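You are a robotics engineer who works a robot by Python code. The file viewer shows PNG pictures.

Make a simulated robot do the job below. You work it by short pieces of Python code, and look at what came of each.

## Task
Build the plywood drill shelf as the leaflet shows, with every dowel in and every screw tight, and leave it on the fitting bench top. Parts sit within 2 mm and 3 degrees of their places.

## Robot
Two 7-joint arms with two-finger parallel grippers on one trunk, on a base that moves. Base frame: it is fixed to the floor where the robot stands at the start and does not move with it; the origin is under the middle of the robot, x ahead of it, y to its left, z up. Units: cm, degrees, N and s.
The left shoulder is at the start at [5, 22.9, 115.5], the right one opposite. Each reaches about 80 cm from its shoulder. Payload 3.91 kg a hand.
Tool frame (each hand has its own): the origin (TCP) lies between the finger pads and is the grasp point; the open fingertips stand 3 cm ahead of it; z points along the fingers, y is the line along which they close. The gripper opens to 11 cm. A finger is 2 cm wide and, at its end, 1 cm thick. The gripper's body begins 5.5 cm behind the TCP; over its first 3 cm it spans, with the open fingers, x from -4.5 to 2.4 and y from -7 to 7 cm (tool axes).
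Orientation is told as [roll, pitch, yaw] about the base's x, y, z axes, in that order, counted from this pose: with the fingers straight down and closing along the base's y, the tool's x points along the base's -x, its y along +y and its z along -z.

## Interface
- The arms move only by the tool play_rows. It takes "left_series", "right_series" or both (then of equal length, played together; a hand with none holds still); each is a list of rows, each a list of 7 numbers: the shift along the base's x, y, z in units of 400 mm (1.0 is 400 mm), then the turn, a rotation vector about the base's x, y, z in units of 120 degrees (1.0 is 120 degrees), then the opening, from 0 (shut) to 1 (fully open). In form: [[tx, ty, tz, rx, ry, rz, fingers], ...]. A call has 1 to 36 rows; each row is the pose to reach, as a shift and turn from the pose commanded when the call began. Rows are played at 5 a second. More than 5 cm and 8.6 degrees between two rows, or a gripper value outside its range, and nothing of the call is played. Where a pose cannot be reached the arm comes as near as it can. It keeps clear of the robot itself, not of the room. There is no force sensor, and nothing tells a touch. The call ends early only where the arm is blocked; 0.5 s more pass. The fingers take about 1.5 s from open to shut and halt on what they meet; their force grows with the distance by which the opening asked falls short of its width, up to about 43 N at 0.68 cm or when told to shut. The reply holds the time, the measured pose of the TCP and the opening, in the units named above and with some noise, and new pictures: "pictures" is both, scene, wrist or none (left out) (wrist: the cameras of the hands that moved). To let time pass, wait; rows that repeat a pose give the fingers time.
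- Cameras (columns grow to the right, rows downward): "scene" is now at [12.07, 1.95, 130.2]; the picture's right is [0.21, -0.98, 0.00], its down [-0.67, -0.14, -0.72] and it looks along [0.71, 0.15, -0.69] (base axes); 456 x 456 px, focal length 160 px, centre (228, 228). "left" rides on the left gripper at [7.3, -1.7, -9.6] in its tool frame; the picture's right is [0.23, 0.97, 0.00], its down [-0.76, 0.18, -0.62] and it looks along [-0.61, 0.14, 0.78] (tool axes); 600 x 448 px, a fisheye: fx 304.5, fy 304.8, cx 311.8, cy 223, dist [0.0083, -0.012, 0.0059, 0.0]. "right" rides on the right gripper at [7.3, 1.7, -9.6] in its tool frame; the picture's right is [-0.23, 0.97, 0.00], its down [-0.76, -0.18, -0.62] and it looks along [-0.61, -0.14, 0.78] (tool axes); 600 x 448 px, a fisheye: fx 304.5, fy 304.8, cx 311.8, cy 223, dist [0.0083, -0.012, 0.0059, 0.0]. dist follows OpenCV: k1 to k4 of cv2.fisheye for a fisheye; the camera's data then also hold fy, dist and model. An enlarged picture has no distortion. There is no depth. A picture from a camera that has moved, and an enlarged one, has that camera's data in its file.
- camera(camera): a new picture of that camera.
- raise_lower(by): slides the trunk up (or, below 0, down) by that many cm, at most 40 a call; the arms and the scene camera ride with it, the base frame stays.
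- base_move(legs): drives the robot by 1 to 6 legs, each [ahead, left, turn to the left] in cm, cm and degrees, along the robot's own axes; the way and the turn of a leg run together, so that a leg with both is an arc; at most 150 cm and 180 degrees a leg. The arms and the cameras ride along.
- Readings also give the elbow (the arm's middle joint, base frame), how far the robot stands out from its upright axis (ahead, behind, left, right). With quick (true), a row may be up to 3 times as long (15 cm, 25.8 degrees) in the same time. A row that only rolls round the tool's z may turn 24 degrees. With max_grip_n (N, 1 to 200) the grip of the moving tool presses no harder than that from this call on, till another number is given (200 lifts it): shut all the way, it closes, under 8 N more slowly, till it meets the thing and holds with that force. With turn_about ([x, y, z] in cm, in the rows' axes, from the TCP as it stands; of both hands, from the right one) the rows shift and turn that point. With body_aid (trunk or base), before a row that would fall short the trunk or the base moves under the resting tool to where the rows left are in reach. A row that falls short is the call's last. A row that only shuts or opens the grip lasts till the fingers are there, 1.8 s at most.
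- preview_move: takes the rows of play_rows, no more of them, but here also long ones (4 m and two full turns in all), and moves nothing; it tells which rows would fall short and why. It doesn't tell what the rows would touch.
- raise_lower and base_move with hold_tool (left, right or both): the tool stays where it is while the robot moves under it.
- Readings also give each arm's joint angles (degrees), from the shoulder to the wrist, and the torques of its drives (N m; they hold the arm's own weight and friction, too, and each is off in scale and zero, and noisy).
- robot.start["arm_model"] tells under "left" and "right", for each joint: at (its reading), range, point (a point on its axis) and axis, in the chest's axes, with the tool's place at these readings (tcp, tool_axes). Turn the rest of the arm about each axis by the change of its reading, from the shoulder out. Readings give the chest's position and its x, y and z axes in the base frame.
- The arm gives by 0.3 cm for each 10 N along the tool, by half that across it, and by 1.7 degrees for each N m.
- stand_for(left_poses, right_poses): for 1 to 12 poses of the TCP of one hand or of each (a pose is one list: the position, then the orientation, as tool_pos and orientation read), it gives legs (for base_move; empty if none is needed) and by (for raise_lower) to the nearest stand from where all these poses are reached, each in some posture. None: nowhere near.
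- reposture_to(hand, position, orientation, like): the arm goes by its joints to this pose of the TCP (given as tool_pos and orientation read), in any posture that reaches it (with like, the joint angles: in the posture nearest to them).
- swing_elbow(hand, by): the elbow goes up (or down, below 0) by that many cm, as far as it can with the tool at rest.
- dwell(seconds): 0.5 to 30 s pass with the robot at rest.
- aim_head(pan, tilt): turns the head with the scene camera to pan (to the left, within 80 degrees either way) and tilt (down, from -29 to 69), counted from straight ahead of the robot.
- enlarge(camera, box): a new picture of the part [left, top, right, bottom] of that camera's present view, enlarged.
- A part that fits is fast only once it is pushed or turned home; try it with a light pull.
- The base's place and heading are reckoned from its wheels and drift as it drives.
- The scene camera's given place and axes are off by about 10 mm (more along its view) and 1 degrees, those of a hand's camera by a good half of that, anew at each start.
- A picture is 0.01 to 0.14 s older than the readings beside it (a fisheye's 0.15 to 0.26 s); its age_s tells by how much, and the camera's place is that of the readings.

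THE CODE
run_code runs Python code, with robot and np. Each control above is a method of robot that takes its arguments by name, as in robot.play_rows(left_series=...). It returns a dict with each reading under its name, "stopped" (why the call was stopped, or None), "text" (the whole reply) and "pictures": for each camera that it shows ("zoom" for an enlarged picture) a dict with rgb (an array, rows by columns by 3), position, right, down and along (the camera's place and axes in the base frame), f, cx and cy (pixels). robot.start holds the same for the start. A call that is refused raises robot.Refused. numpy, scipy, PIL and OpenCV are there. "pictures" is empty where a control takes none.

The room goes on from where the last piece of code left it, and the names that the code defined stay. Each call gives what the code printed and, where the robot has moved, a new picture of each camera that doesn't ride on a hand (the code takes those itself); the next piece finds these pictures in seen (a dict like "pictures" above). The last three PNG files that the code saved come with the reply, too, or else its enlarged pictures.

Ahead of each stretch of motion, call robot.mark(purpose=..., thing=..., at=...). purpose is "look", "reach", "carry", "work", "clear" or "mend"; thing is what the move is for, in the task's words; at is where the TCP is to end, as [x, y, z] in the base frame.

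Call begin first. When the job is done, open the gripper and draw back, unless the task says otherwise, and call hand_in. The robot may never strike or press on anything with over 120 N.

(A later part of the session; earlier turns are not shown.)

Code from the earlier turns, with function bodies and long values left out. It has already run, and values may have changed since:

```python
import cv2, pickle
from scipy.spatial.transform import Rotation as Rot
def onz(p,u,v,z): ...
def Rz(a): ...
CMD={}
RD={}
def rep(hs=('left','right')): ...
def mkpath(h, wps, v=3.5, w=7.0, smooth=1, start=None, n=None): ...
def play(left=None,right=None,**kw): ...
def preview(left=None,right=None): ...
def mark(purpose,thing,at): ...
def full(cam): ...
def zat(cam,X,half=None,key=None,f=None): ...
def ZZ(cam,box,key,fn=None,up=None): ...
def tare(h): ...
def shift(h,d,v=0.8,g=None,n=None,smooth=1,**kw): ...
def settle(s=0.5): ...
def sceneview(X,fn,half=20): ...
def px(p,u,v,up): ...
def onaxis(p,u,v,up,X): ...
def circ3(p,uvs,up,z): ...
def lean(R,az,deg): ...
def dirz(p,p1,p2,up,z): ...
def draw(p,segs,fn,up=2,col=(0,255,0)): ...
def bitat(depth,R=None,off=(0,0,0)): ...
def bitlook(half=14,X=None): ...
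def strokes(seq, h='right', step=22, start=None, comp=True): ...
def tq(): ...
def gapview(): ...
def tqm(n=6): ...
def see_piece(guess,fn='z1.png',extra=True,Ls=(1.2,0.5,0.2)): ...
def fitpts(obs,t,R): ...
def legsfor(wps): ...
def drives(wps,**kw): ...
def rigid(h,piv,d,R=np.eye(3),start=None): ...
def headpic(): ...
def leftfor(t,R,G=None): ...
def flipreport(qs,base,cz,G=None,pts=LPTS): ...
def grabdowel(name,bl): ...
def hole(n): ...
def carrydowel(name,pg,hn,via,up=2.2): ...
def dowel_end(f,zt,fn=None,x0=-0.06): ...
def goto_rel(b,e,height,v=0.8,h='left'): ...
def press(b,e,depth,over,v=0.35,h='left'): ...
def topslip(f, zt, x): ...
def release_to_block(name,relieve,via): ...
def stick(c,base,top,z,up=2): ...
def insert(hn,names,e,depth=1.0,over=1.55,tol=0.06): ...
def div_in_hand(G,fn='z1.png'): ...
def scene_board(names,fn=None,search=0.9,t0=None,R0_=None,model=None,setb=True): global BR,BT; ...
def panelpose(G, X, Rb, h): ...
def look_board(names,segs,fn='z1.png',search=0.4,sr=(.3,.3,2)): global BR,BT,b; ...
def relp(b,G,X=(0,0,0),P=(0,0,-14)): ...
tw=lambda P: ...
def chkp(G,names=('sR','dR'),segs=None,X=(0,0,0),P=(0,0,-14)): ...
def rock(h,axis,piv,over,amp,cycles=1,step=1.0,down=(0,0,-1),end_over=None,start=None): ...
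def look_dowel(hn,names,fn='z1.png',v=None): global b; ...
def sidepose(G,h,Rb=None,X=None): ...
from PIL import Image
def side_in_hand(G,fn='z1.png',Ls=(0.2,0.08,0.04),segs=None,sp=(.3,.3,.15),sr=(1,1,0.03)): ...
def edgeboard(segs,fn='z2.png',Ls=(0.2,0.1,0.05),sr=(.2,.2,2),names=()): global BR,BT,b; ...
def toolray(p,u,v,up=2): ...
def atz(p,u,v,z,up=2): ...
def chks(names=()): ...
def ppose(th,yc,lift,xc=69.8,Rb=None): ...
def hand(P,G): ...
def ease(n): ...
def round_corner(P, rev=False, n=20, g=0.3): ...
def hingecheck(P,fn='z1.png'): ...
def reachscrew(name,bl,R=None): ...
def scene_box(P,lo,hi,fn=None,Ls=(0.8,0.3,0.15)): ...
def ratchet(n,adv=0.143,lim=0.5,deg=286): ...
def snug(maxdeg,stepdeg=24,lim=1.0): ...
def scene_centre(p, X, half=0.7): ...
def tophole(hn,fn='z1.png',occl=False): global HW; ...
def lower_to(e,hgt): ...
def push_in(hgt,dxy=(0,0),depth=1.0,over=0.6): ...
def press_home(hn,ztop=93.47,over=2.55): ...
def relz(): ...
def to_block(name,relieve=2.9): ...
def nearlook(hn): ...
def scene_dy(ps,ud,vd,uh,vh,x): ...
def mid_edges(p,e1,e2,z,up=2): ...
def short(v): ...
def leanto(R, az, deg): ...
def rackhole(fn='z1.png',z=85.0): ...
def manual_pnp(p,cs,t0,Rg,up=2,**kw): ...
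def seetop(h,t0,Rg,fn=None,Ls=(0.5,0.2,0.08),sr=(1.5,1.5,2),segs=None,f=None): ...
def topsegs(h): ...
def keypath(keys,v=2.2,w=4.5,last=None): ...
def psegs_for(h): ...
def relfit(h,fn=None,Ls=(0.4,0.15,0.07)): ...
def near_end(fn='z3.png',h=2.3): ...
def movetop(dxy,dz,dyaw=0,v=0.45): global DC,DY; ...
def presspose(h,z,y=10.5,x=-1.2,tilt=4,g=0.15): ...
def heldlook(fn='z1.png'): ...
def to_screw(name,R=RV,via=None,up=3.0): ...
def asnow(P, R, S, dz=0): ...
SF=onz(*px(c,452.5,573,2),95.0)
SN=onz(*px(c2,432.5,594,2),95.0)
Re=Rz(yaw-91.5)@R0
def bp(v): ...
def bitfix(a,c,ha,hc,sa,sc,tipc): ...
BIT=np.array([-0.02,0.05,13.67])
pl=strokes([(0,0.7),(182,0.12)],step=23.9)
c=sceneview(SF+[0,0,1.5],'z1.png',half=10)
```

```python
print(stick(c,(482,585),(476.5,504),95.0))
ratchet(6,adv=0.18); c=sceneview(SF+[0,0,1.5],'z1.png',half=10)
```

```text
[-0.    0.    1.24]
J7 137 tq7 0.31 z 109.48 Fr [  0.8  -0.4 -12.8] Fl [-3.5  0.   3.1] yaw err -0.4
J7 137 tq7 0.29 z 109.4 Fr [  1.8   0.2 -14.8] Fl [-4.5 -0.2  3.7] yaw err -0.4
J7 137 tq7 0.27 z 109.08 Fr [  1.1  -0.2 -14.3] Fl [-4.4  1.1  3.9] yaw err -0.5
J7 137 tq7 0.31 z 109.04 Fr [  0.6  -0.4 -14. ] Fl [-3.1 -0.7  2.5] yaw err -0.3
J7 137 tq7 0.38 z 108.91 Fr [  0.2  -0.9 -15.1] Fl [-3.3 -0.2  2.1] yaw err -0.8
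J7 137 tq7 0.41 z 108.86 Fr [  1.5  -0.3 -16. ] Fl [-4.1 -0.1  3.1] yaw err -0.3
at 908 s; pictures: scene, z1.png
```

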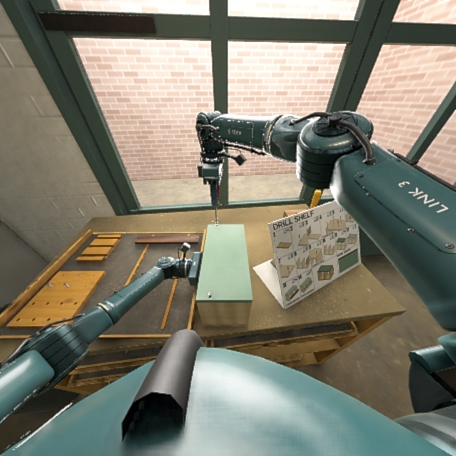

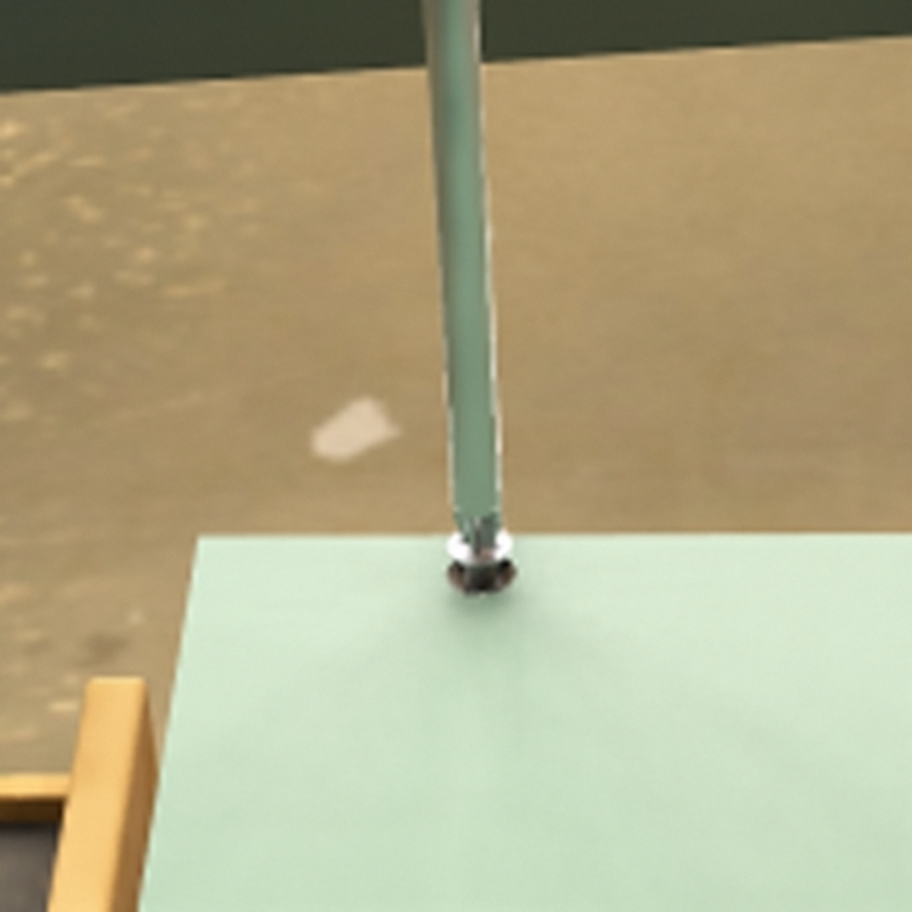

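```python
print(stick(c,(481,575),(479,546),95.0))
ratchet(2,adv=0.5,lim=0.55); c=sceneview(SF+[0,0,1.5],'z1.png',half=10)
def backjoints(fn,Xs=((7,-14.25,14),(7,0,14),(7,14.25,14)),half=30):
    f=full('left'); ims=[]
    for X in Xs:
        q=zat('left',bp(X),half=half,f=f); ims.append(cv2.resize(q['rgb'],(400,400),interpolation=cv2.INTER_AREA))
    Image.fromarray(np.hstack(ims)).save(fn)
backjoints('z2.png',Xs=((2,-13.5,14),(7,0,14),(2,13.5,14)))
```

```text
[-0.    0.    0.45]
J7 137 tq7 0.48 z 108.71 Fr [  0.9  -1.1 -21.4] Fl [-4.8 -0.4  3.3] yaw err -0.5
J7 138 tq7 0.49 z 108.39 Fr [  1.   -0.7 -25.5] Fl [-5.2  0.2  3.1] yaw err -0.7
at 918 s; pictures: scene, z1.png, z2.png
```

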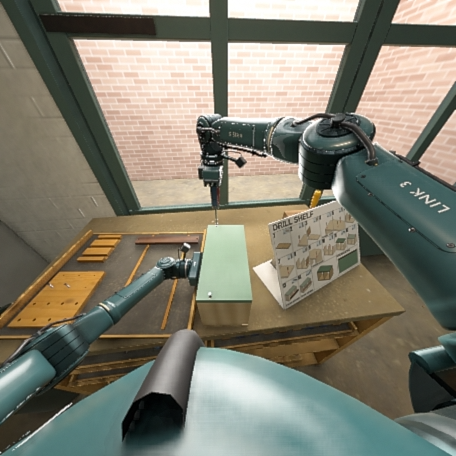

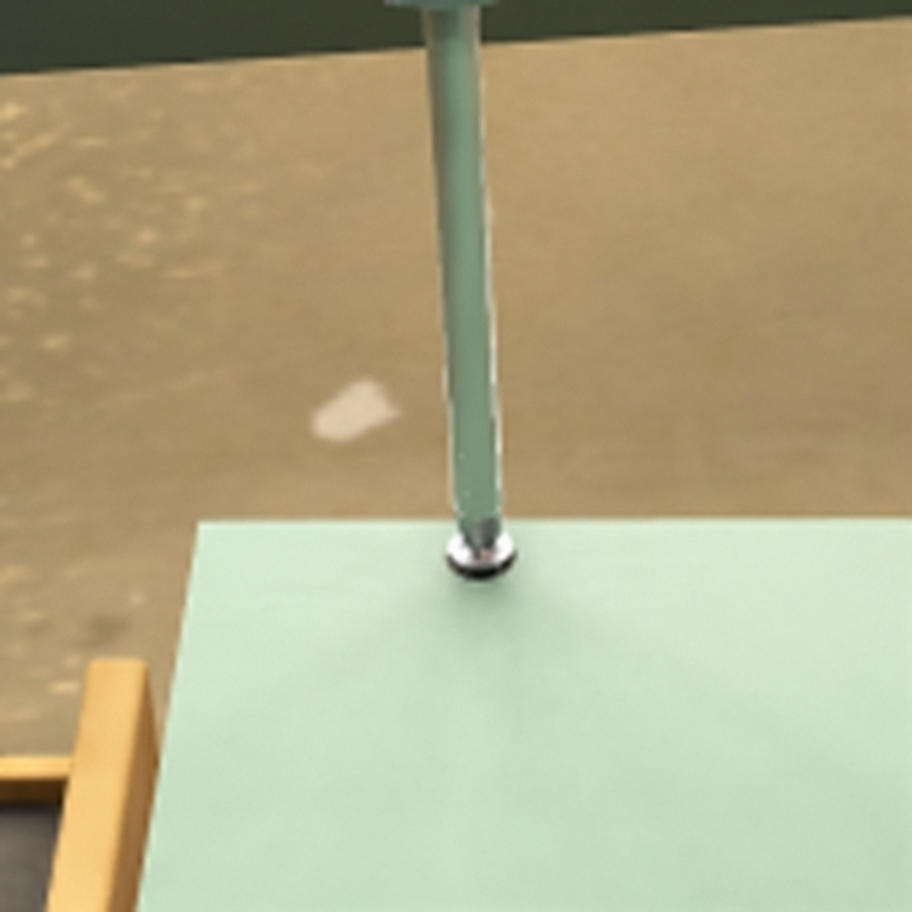

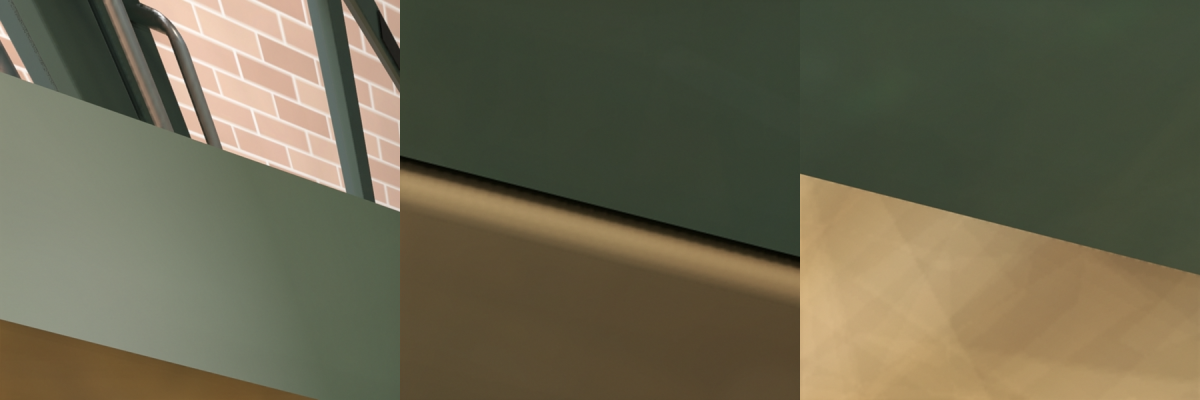

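```python
play(right=strokes([(-286,0),(190,0.4)],step=23.9)); tq()
def snug(maxdeg,stepdeg=24,lim=1.0,back=286):
    done=0
    while done<maxdeg:
        if RD['right_joint angles'][6]+stepdeg>146: play(right=strokes([(-back,0)],step=23.9)); T7=0.5
        else: T7=RD['right_joint torques'][6]
        d=stepdeg if T7<0.78 else 6
        r=play(right=strokes([(d,d*0.0005)],step=23.9)); done+=d; tq()
        if r['stopped'] or RD['right_joint torques'][6]>lim: break
snug(96,stepdeg=23.9); c=sceneview(SF+[0,0,1.5],'z1.png',half=10)
```

```text
J7 42 tq7 0.44 z 108.38 Fr [  2.8   1.  -32.4] Fl [-6.9 -0.3  4.4] yaw err -0.7
J7 66 tq7 0.42 z 108.28 Fr [  2.    0.7 -31.4] Fl [-6.1 -0.3  3.9] yaw err -0.7
J7 90 tq7 0.51 z 108.27 Fr [  3.2   0.9 -31.9] Fl [-6.9 -0.4  4.2] yaw err -0.6
J7 113 tq7 0.52 z 108.26 Fr [  2.3  -0.3 -31.5] Fl [-6.7 -0.3  4.3] yaw err -0.7
J7 137 tq7 0.27 z 108.39 Fr [  2.3  -0.  -32.1] Fl [-5.6 -0.8  3.6] yaw err -0.3
J7 -123 tq7 0.47 z 108.34 Fr [  1.1   0.  -32.5] Fl [-6.1  0.4  3.6] yaw err -0.7
at 929 s; pictures: scene, z1.png
```

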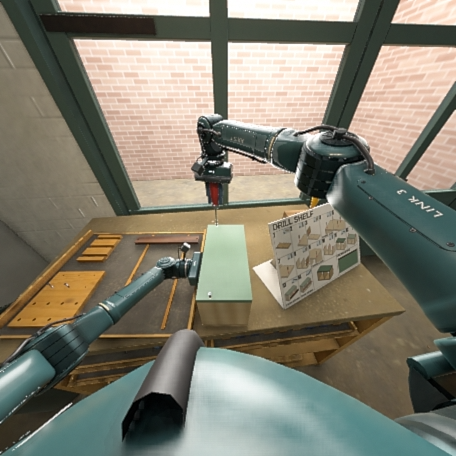

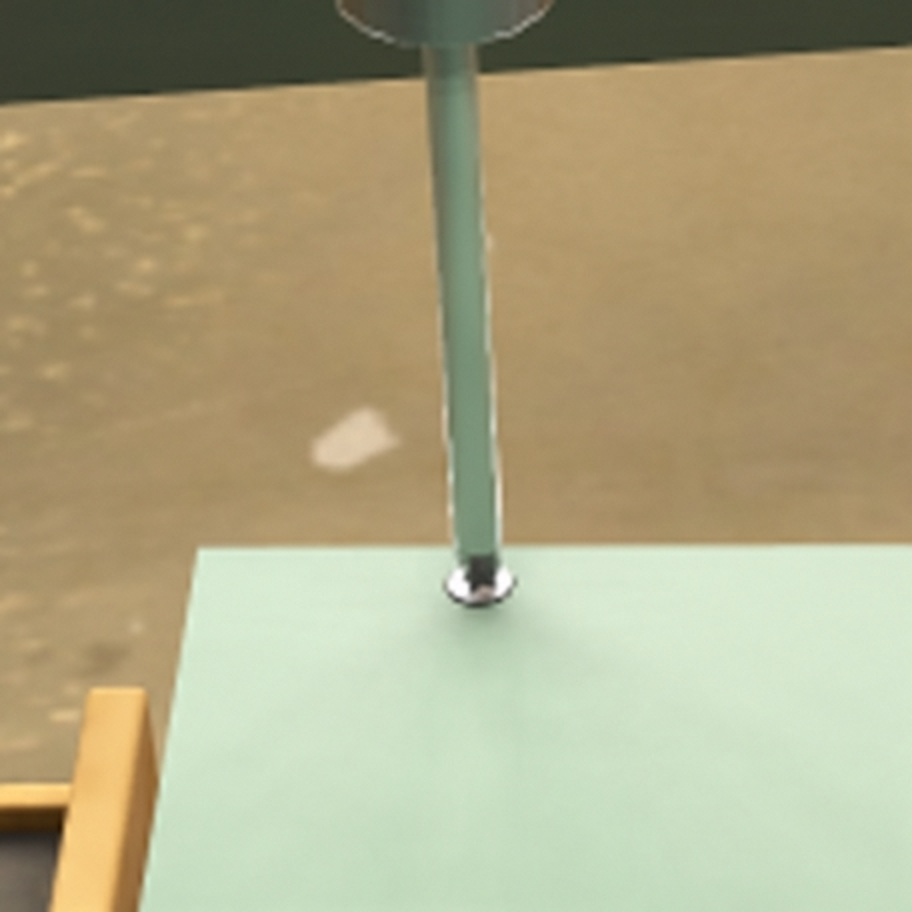

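```python
snug(260,stepdeg=23.9); c=sceneview(SF+[0,0,1.5],'z1.png',half=10); a=ZZ('right',[266,70,366,170],'r1','z2.png',1.5)
```

```text
J7 -99 tq7 0.51 z 108.41 Fr [  1.1  -0.  -32.7] Fl [-5.5 -0.8  3.3] yaw err -0.3
J7 -75 tq7 0.06 z 108.4 Fr [  0.4   0.2 -30.5] Fl [-4.9 -0.7  3.2] yaw err -0.5
J7 -51 tq7 0.2 z 108.39 Fr [  1.2  -0.7 -31. ] Fl [-5.7  0.4  3.5] yaw err -0.8
J7 -27 tq7 0.49 z 108.3 Fr [  1.2   0.1 -32.4] Fl [-6.  -0.1  3.6] yaw err -0.7
J7 -3 tq7 0.44 z 108.3 Fr [  0.3  -0.8 -30.9] Fl [-5.4 -0.3  3. ] yaw err -0.7
J7 20 tq7 0.57 z 108.42 Fr [  1.8  -0.1 -30.5] Fl [-5.7 -0.4  4.8] yaw err -0.9
J7 43 tq7 0.59 z 108.41 Fr [  1.1   0.1 -30.2] Fl [-6.2 -0.4  3.6] yaw err -0.9
J7 67 tq7 0.59 z 108.25 Fr [  0.7   0.2 -30.9] Fl [-5.9 -0.   3.4] yaw err -0.8
J7 91 tq7 0.54 z 108.24 Fr [  2.4   0.1 -30.2] Fl [-6.6 -0.5  3.3] yaw err -0.7
J7 114 tq7 0.36 z 108.23 Fr [  2.2   0.7 -30.8] Fl [-6.8  0.3  3.8] yaw err -0.5
J7 137 tq7 1.54 z 108.22 Fr [  2.1  -0.5 -30.5] Fl [-6.4 -0.3  3.4] yaw err -2.3
at 937 s; pictures: scene, z1.png, z2.png
```

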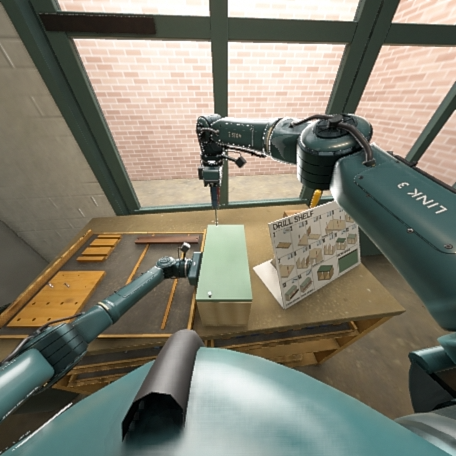

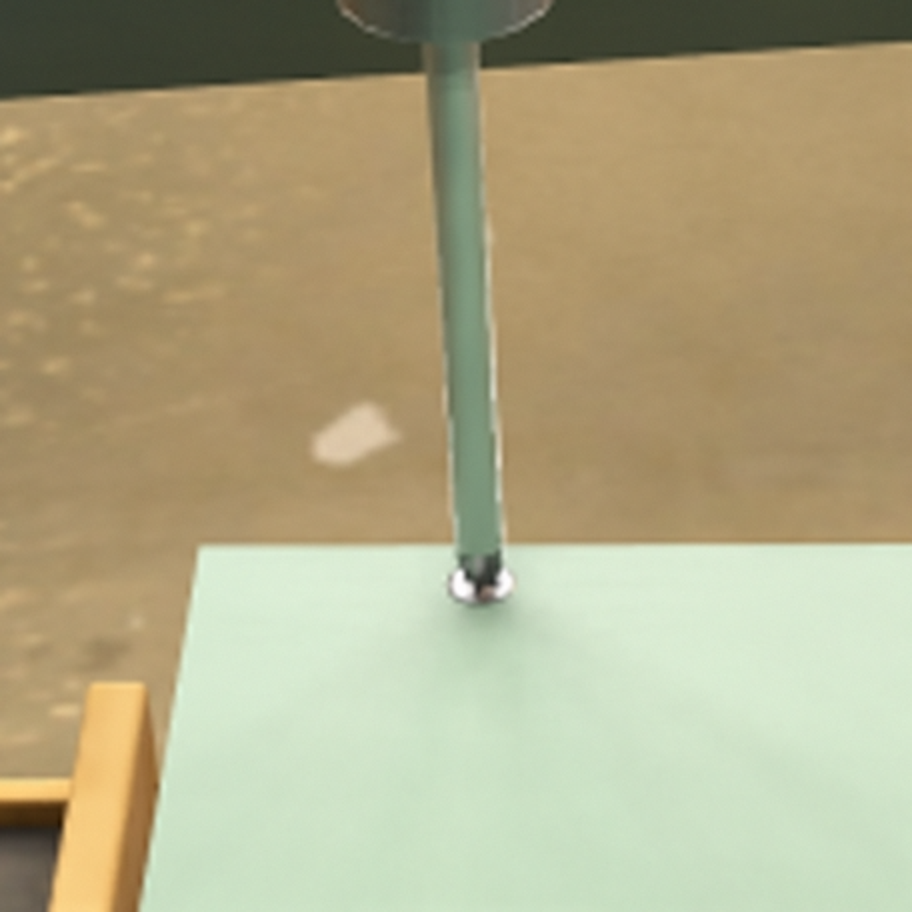

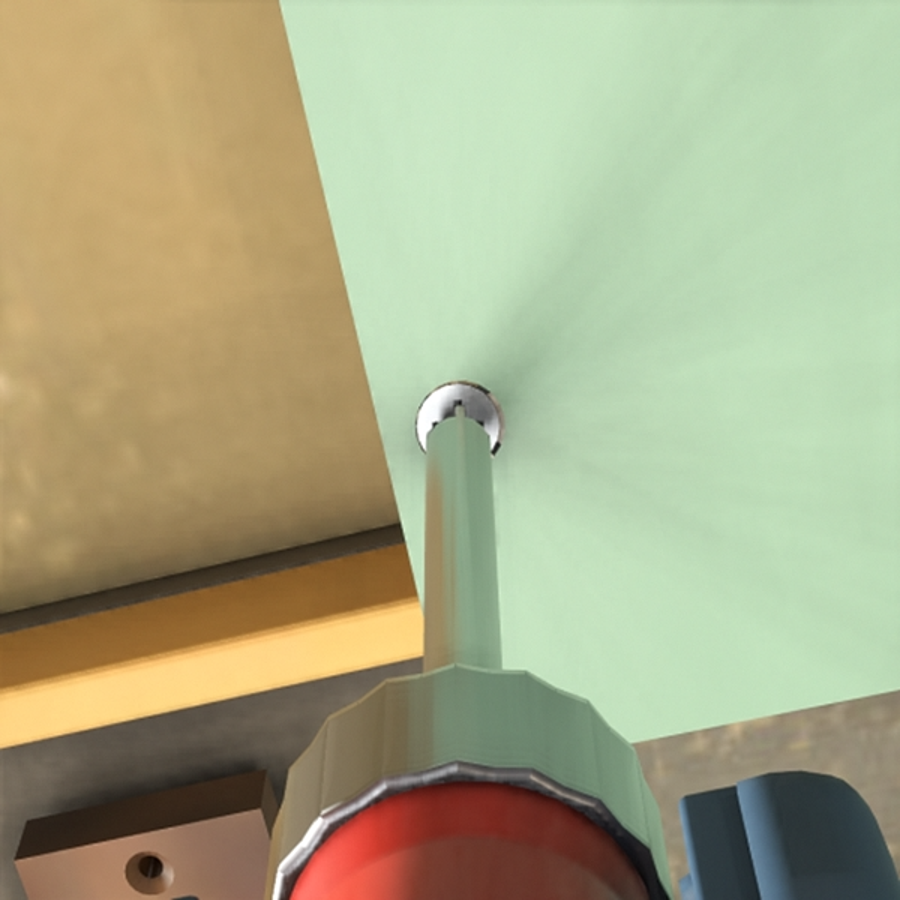

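```python
back=np.degrees(Rot.from_matrix(Re.T@CMD['right'][1]).as_rotvec()[2])%360; lag=RD['right_tool_pos'][2]-CMD['right'][0][2]; print(back,lag)
p1=strokes([(-24,0),(-(back-24),-(lag-0.3))],step=23.9); st=p1[-1]
hv=SN+[0,0,1.65+1.1]-Re@BIT
p2=mkpath('right',[(st[0]+[0,0,1.5],Re,0,0.8),(st[0]+[-3,0,4],Re,0,2.5),(hv+[2.5,0,1.3],Re,0),(hv,Re,0,1.5)],v=4,smooth=1,start=st)
print(len(p1),len(p2),preview(right=p1+p2))
mark('reach','top screw',hv-[0,0,1.4]); play(right=p1+p2); settle(); rep()
c3=sceneview(SF+[0,0,0.5],'z3.png',half=7); a,c=bitlook(half=14,X=SN+[0,0,2.0])
print(preview(right=[[hv-[0,0,3],Re@Rz(k),0] for k in list(range(20,130,20))+list(range(100,-165,-20))]))
```

```text
182.39999999999995 1.9972000000000207
9 13 every row is in reach
Traceback (most recent call last):
  File "code353", line 6, in <module>
    mark('reach','top screw',hv-[0,0,1.4]); play(right=p1+p2); settle(); rep()
                                            ~~~~^^^^^^^^^^^^^
  File "code13", line 56, in play
    r=upd(robot.play_rows(**{h+'_series':torows(h,S[h][i:i+step]) for h in S},**kw))
          ~~~~~~~~~~~~~~~^^^^^^^^^^^^^^^^^^^^^^^^^^^^^^^^^^^^^^^^^^^^^^^^^^^^^^^^^^
Refused: row 3 steps farther than a row can; nothing moved
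at 937 s; pictures: scene
```

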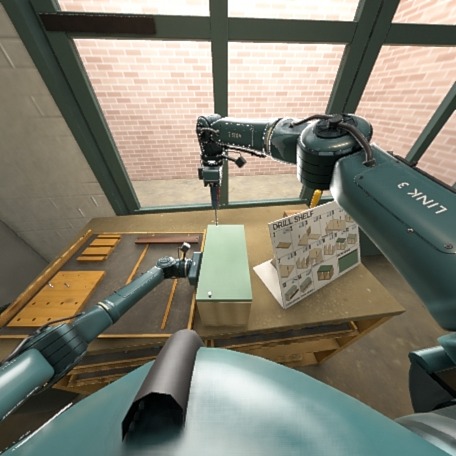

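```python
p1=strokes([(-back,-0.35)],step=23.9); st=p1[-1]; z0=RD['right_tool_pos'][2]
top=np.array([st[0][0],st[0][1],z0])
p2=mkpath('right',[(top+[0,0,1.2],Re,0,1.0),(top+[-3,0,3.8],Re,0,2.5),(hv+[2.5,0,1.3],Re,0),(hv,Re,0,1.5)],v=4,smooth=1,start=st)
print(len(p1),len(p2),preview(right=p1+p2))
mark('reach','top screw',hv-[0,0,1.4]); play(right=p1+p2); settle(); rep()
c3=sceneview(SF+[0,0,0.5],'z3.png',half=7); a,c=bitlook(half=14,X=SN+[0,0,2.0])
print(preview(right=[[hv-[0,0,3],Re@Rz(k),0] for k in list(range(20,130,20))+list(range(100,-165,-20))]))
```

```text
8 14 every row is in reach
t 942.2 stopped None base [20.29, -12.81, 10.5] chest z 119.2
left [66.69 -8.67 87.65] [162.4, 89.8, -105.9] w 1.5 err [ 0.06 -0.05  0.  ] [-0.19  0.06  0.16] 
    q [38.9, 15.9, -57.3, 59.4, 138.6, -64.7, 74.3] elbow [39.43, 21.06, 96.35]
right [ 52.39  -6.91 111.46] [0.2, 0.0, -89.9] w 2.7 err [-0.02  0.16  0.04] [ 0.   -0.2   0.06] 
    q [117.0, 17.1, -94.7, 112.1, -64.9, 83.9, 13.0] elbow [57.55, -36.55, 132.74]
every row is in reach
at 942 s; pictures: scene, z3.png, z1.png, z2.png
```

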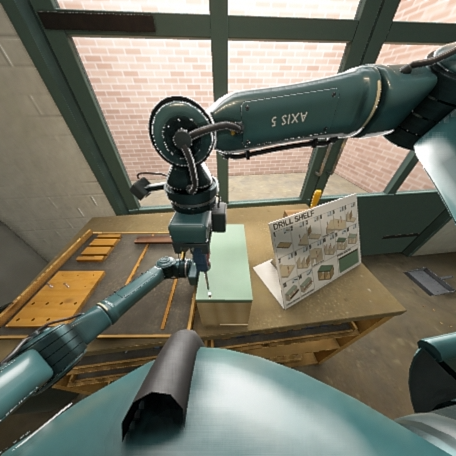

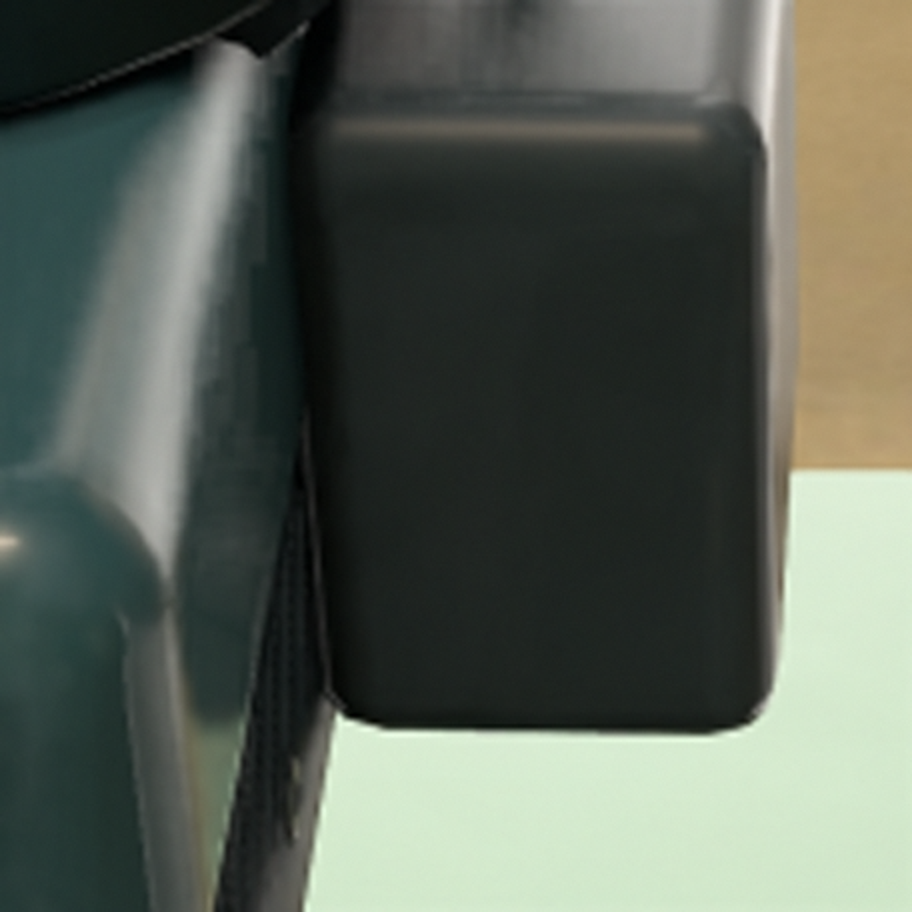

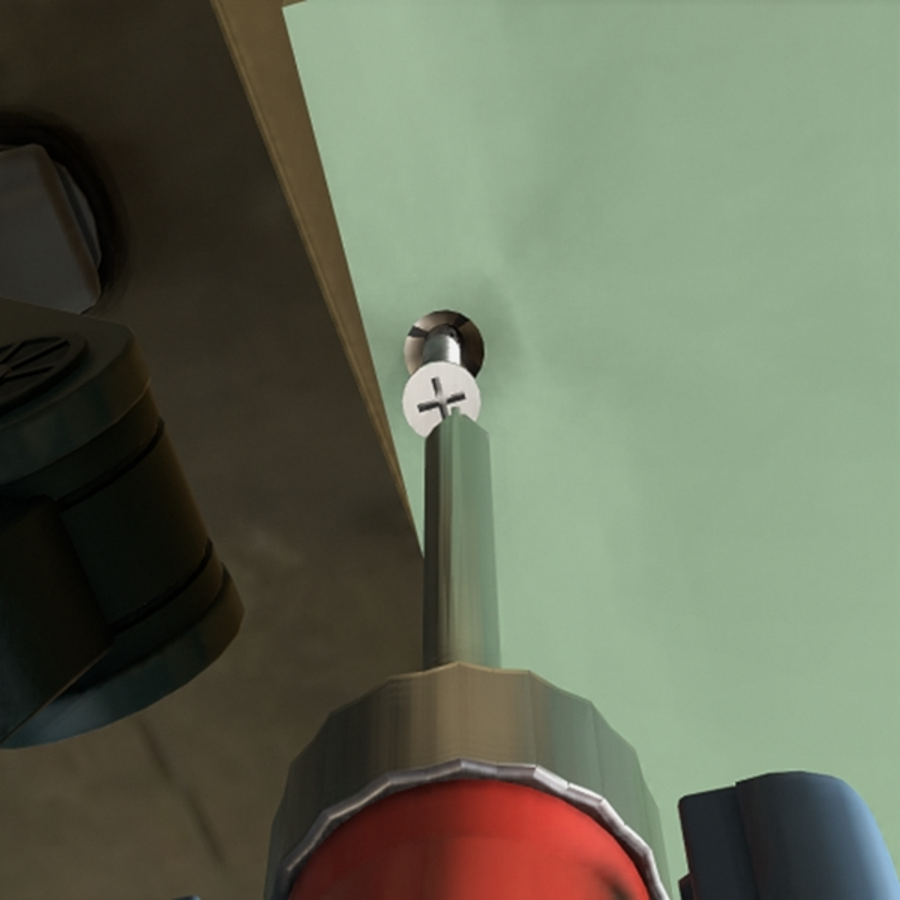

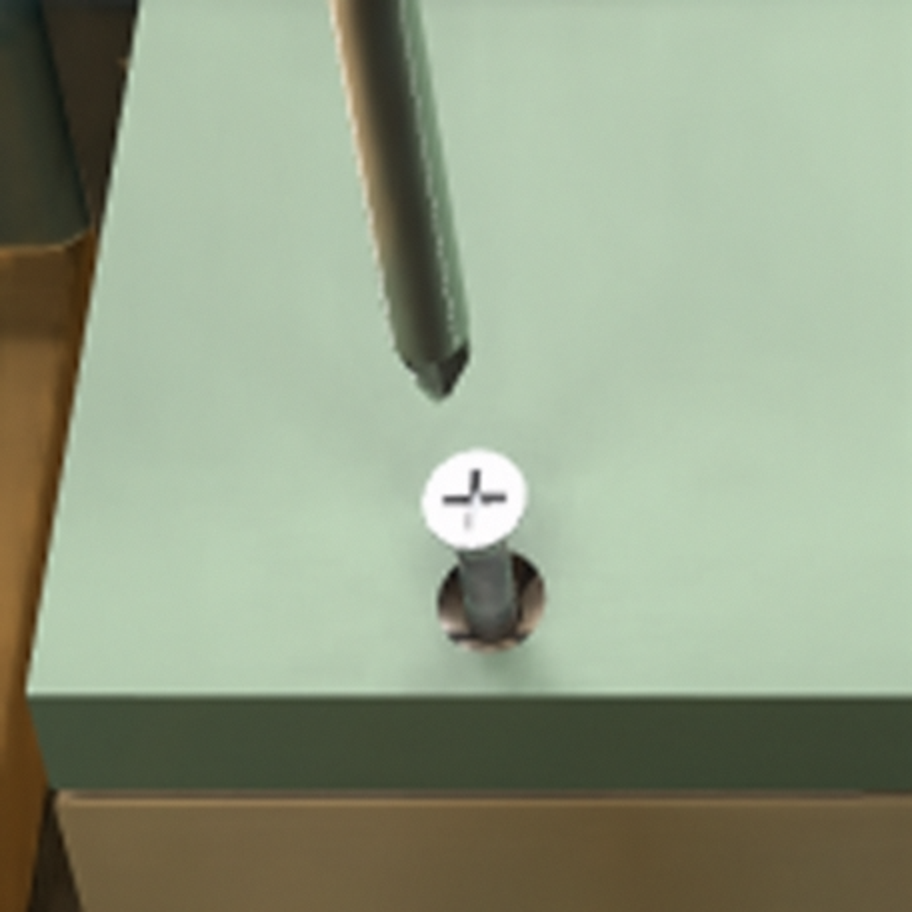

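```python
Hd,Tp,b,Rt=bitfix(a,c,(441.5,401.5),(474,499),(457.5,435),(432,346),(440,399))
for A,B in [((418,407),(465,397)),((436,377),(446,425))]:
    d=Rt.T@(onz(*px(a,*B,1.5),Hd[2])-onz(*px(a,*A,1.5),Hd[2])); print(np.degrees(np.arctan2(d[1],d[0])).round(1))
```

```text
head [52.38 -7.11 96.73] [0.034, 0.034] shoulder [52.57 -6.9  98.53] [0.015, 0.015] tip [52.57 -6.9  97.77] len 0.76 in tool [ 0.1   0.03 13.6 ] head-tip [-0.2  -0.21 -1.04]
90.9
-179.8
at 942 s; pictures: none, as the robot has not moved
```

```python
BIT=np.array([0.07,0.02,13.6]); shift('right',[-0.22,-0.17,-0.9],v=0.45); settle(); rep(('right',)); a,c=bitlook(half=14,X=SN+[0,0,2.0])
```

```text
t 943.7 stopped None base [20.29, -12.81, 10.5] chest z 119.2
right [ 52.19  -7.2  110.59] [0.2, 0.0, -89.9] w 2.7 err [0.   0.04 0.07] [ 0.   -0.2   0.06] 
    q [116.3, 17.4, -95.3, 113.5, -65.9, 83.0, 13.8] elbow [57.33, -36.85, 132.28]
at 944 s; pictures: scene, z1.png, z2.png
```

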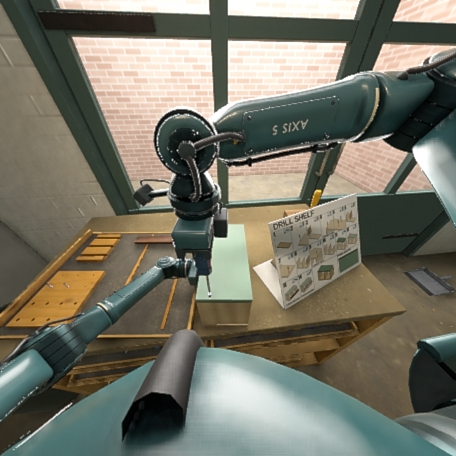

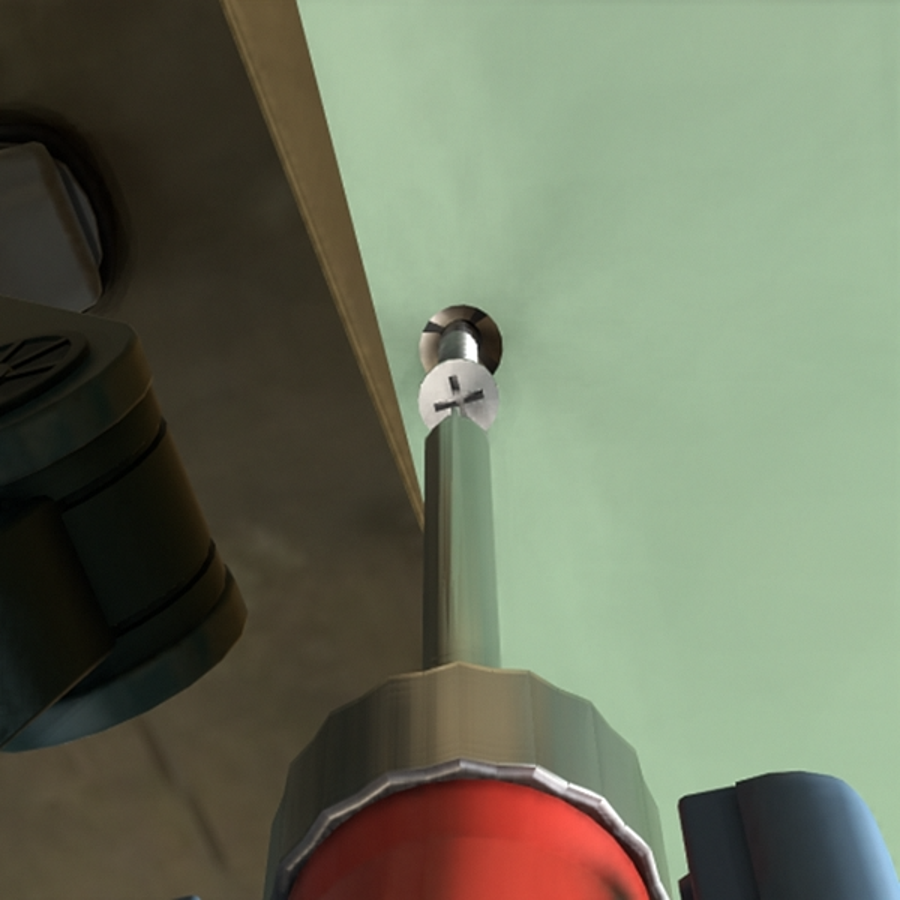

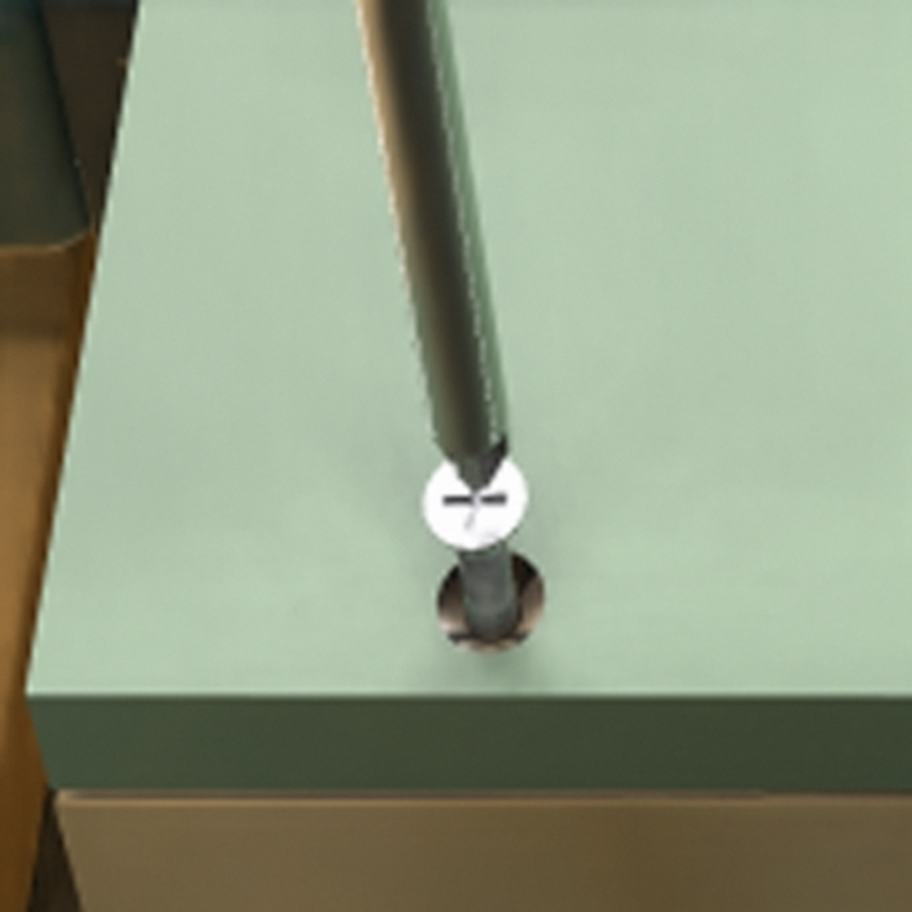

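```python
mark('work','top screw',SN+[0,0,13.3]); tare('right'); tare('left'); shift('right',[0.02,0.07,-0.62],v=0.3); tq(); a,c=bitlook(half=14,X=SN+[0,0,2.0])
```

```text
J7 14 tq7 -0.03 z 110.09 Fr [-0.4  0.2 -0.9] Fl [-0.2  0.6  0.1] yaw err -0.2
at 945 s; pictures: scene, z1.png, z2.png
```

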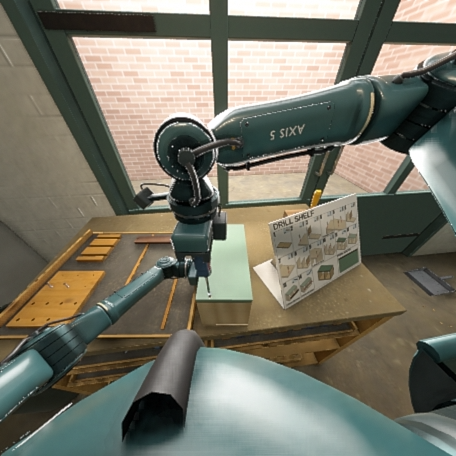

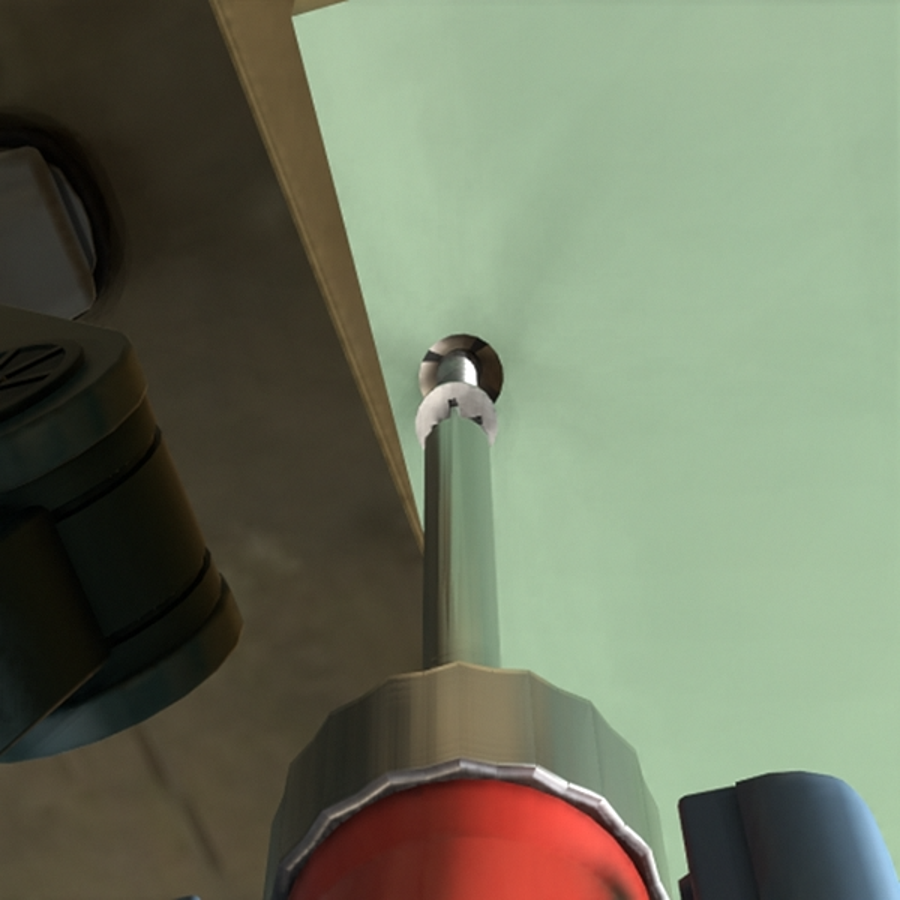

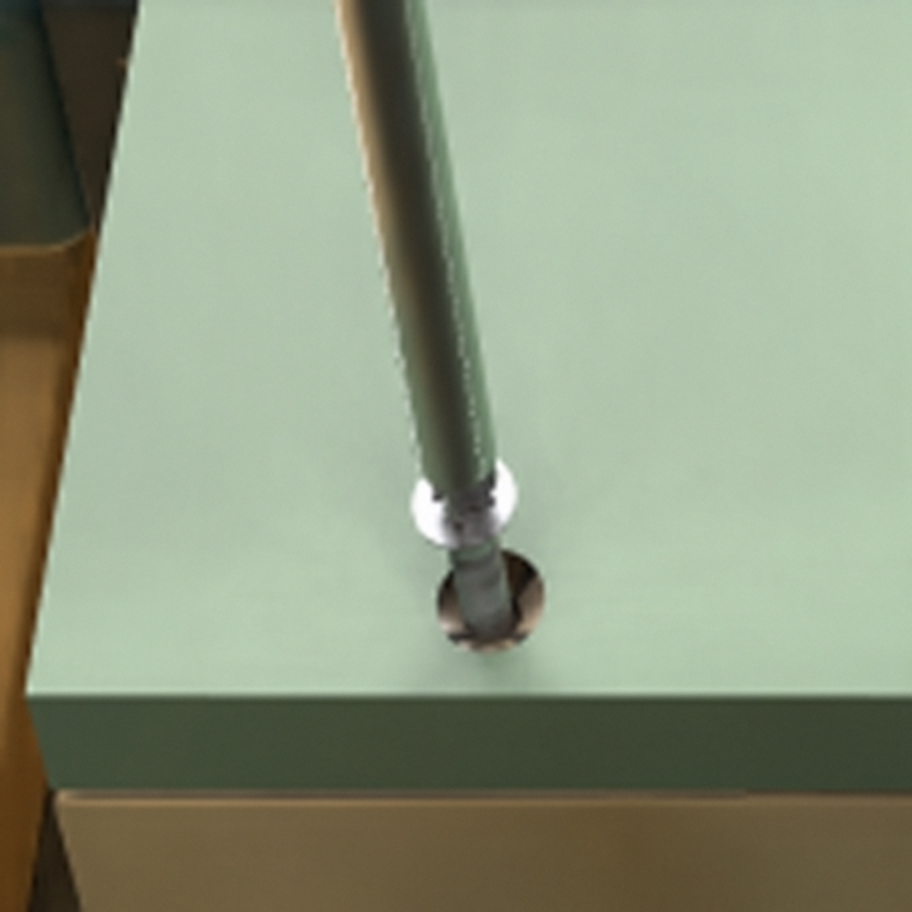

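```python
st=[CMD['right'][0]+[0.03,-0.06,0],CMD['right'][1],0]
play(right=strokes([(0,0.6),(124,0.09)],step=23.9,start=st)); tq()
ratchet(2,adv=0.143); c=sceneview(SN+[0,0,1.5],'z1.png',half=14)
```

```text
J7 129 tq7 0.1 z 109.8 Fr [  0.8   2.5 -20. ] Fl [-1.5 -0.7  0.6] yaw err -0.2
J7 129 tq7 0.2 z 109.78 Fr [  0.9   2.5 -21.9] Fl [-2.5  0.   2.3] yaw err -0.2
J7 130 tq7 0.27 z 109.58 Fr [  0.7   3.2 -20.6] Fl [-1.7 -0.6  2. ] yaw err 0.0
at 957 s; pictures: scene, z1.png
```

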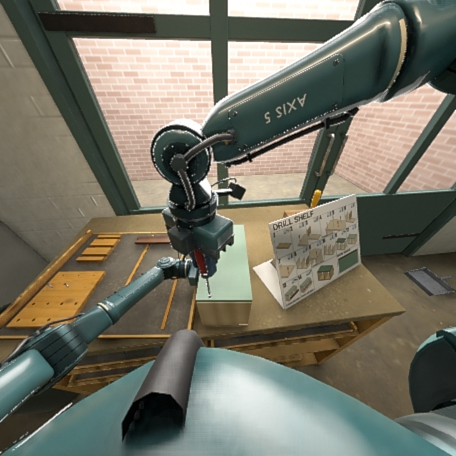

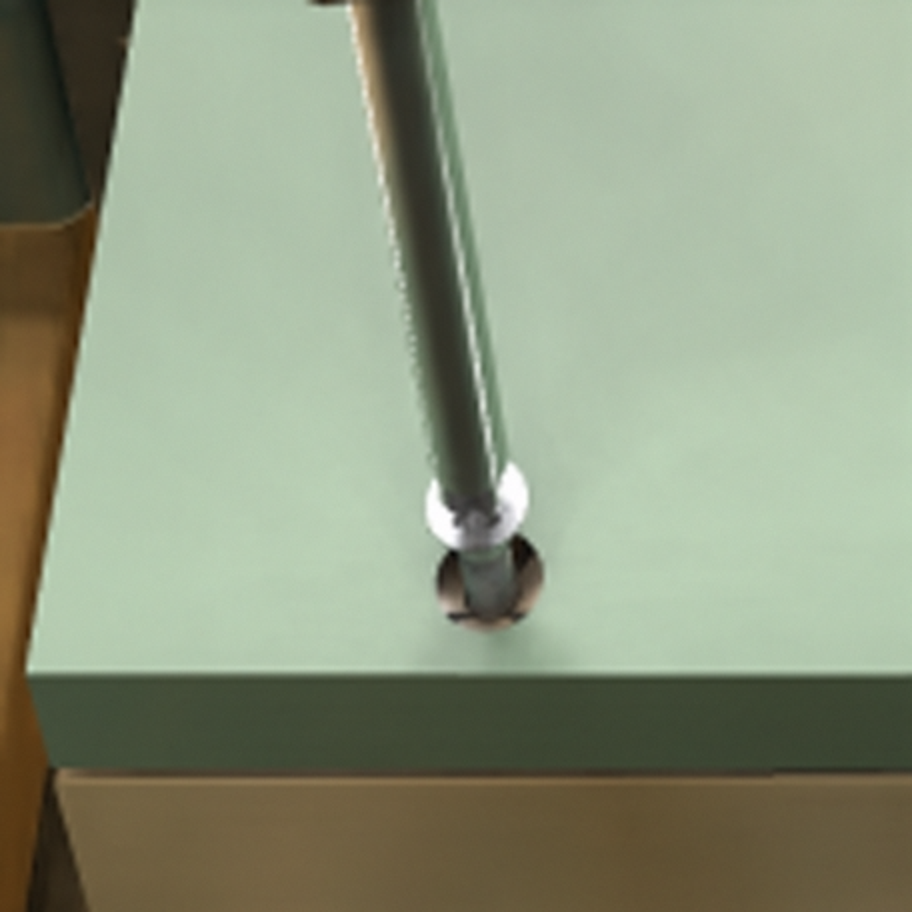

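```python
print(stick(c,(490,580),(477,505),95.0))
ratchet(6,adv=0.155); c=sceneview(SN+[0,0,1.5],'z1.png',half=14); rep(('right',))
```

```text
[-0.    0.01  1.16]
J7 130 tq7 0.29 z 109.45 Fr [  1.8   1.8 -22.1] Fl [-1.7 -1.1  2.1] yaw err -0.6
J7 131 tq7 0.32 z 109.35 Fr [  0.4   2.6 -18.5] Fl [-1.  -0.8  1.9] yaw err -0.5
J7 132 tq7 0.3 z 109.16 Fr [  0.5   2.3 -21.8] Fl [-1.2 -0.5  2. ] yaw err -0.4
J7 132 tq7 0.34 z 109.11 Fr [  1.    2.5 -21.7] Fl [-1.6 -0.4  2.2] yaw err -0.5
J7 133 tq7 0.36 z 108.8 Fr [  0.5   2.7 -21.8] Fl [-1.3 -0.3  2.5] yaw err -0.5
J7 133 tq7 0.4 z 108.8 Fr [  1.3   2.5 -21.7] Fl [-2.  -0.2  2.5] yaw err -0.3
t 988.8 stopped None base [20.29, -12.81, 10.5] chest z 119.34
right [ 52.33  -7.03 108.8 ] [0.2, 0.0, 146.3] w 2.7 err [0.12 0.07 0.81] [-0.17  0.11  0.26] 
    q [125.2, 14.5, -107.2, 113.8, -60.2, 71.6, 133.0] elbow [55.37, -35.7, 136.37]
at 989 s; pictures: scene, z1.png
```

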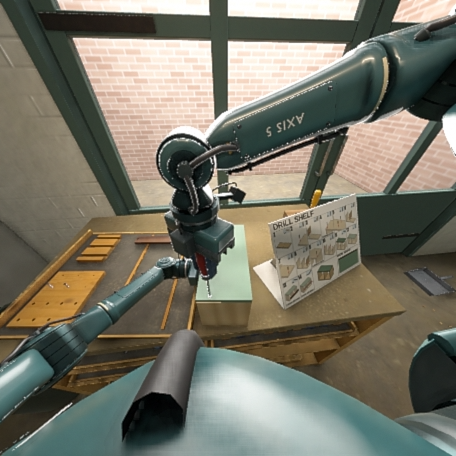

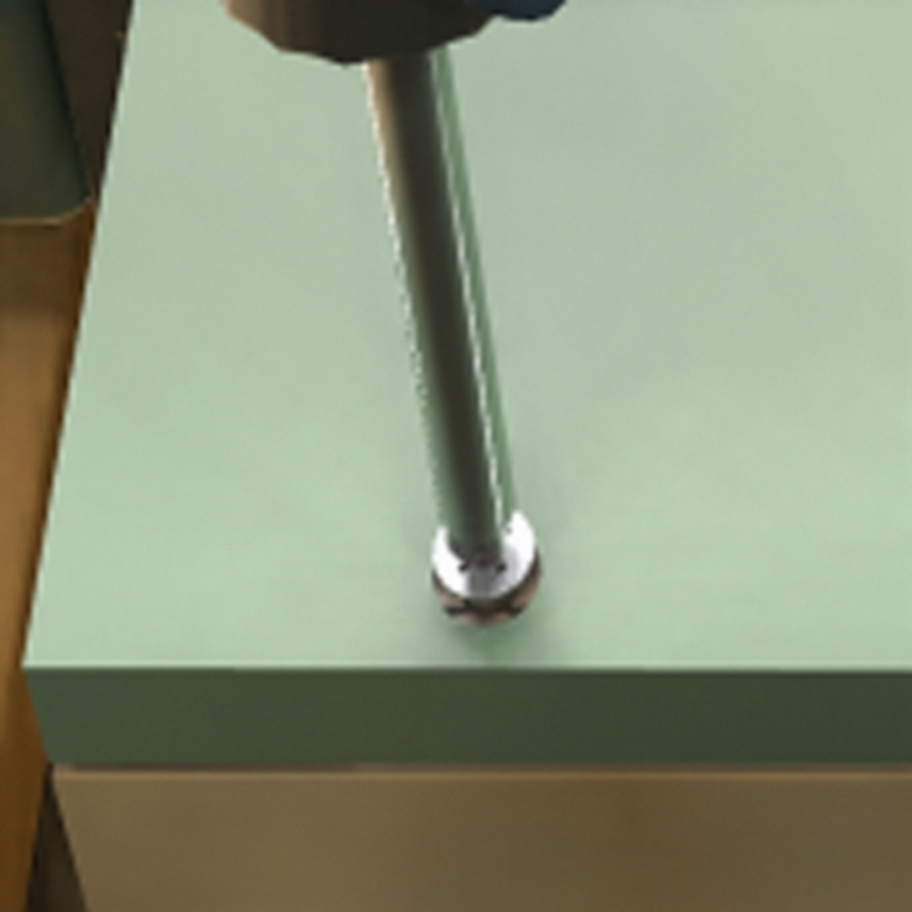

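```python
print(stick(c,(487,575),(484,552),95.0))
ratchet(2,adv=0.33,lim=0.6); c=sceneview(SN+[0,0,1.0],'z1.png',half=14)
```

```text
[ 0.   -0.    0.35]
J7 134 tq7 0.34 z 108.56 Fr [  1.    3.3 -28.6] Fl [-2.6 -0.6  2.6] yaw err -0.7
J7 134 tq7 0.58 z 108.6 Fr [  1.    3.  -31.8] Fl [-2.6 -0.7  2.9] yaw err -0.5
at 999 s; pictures: scene, z1.png
```

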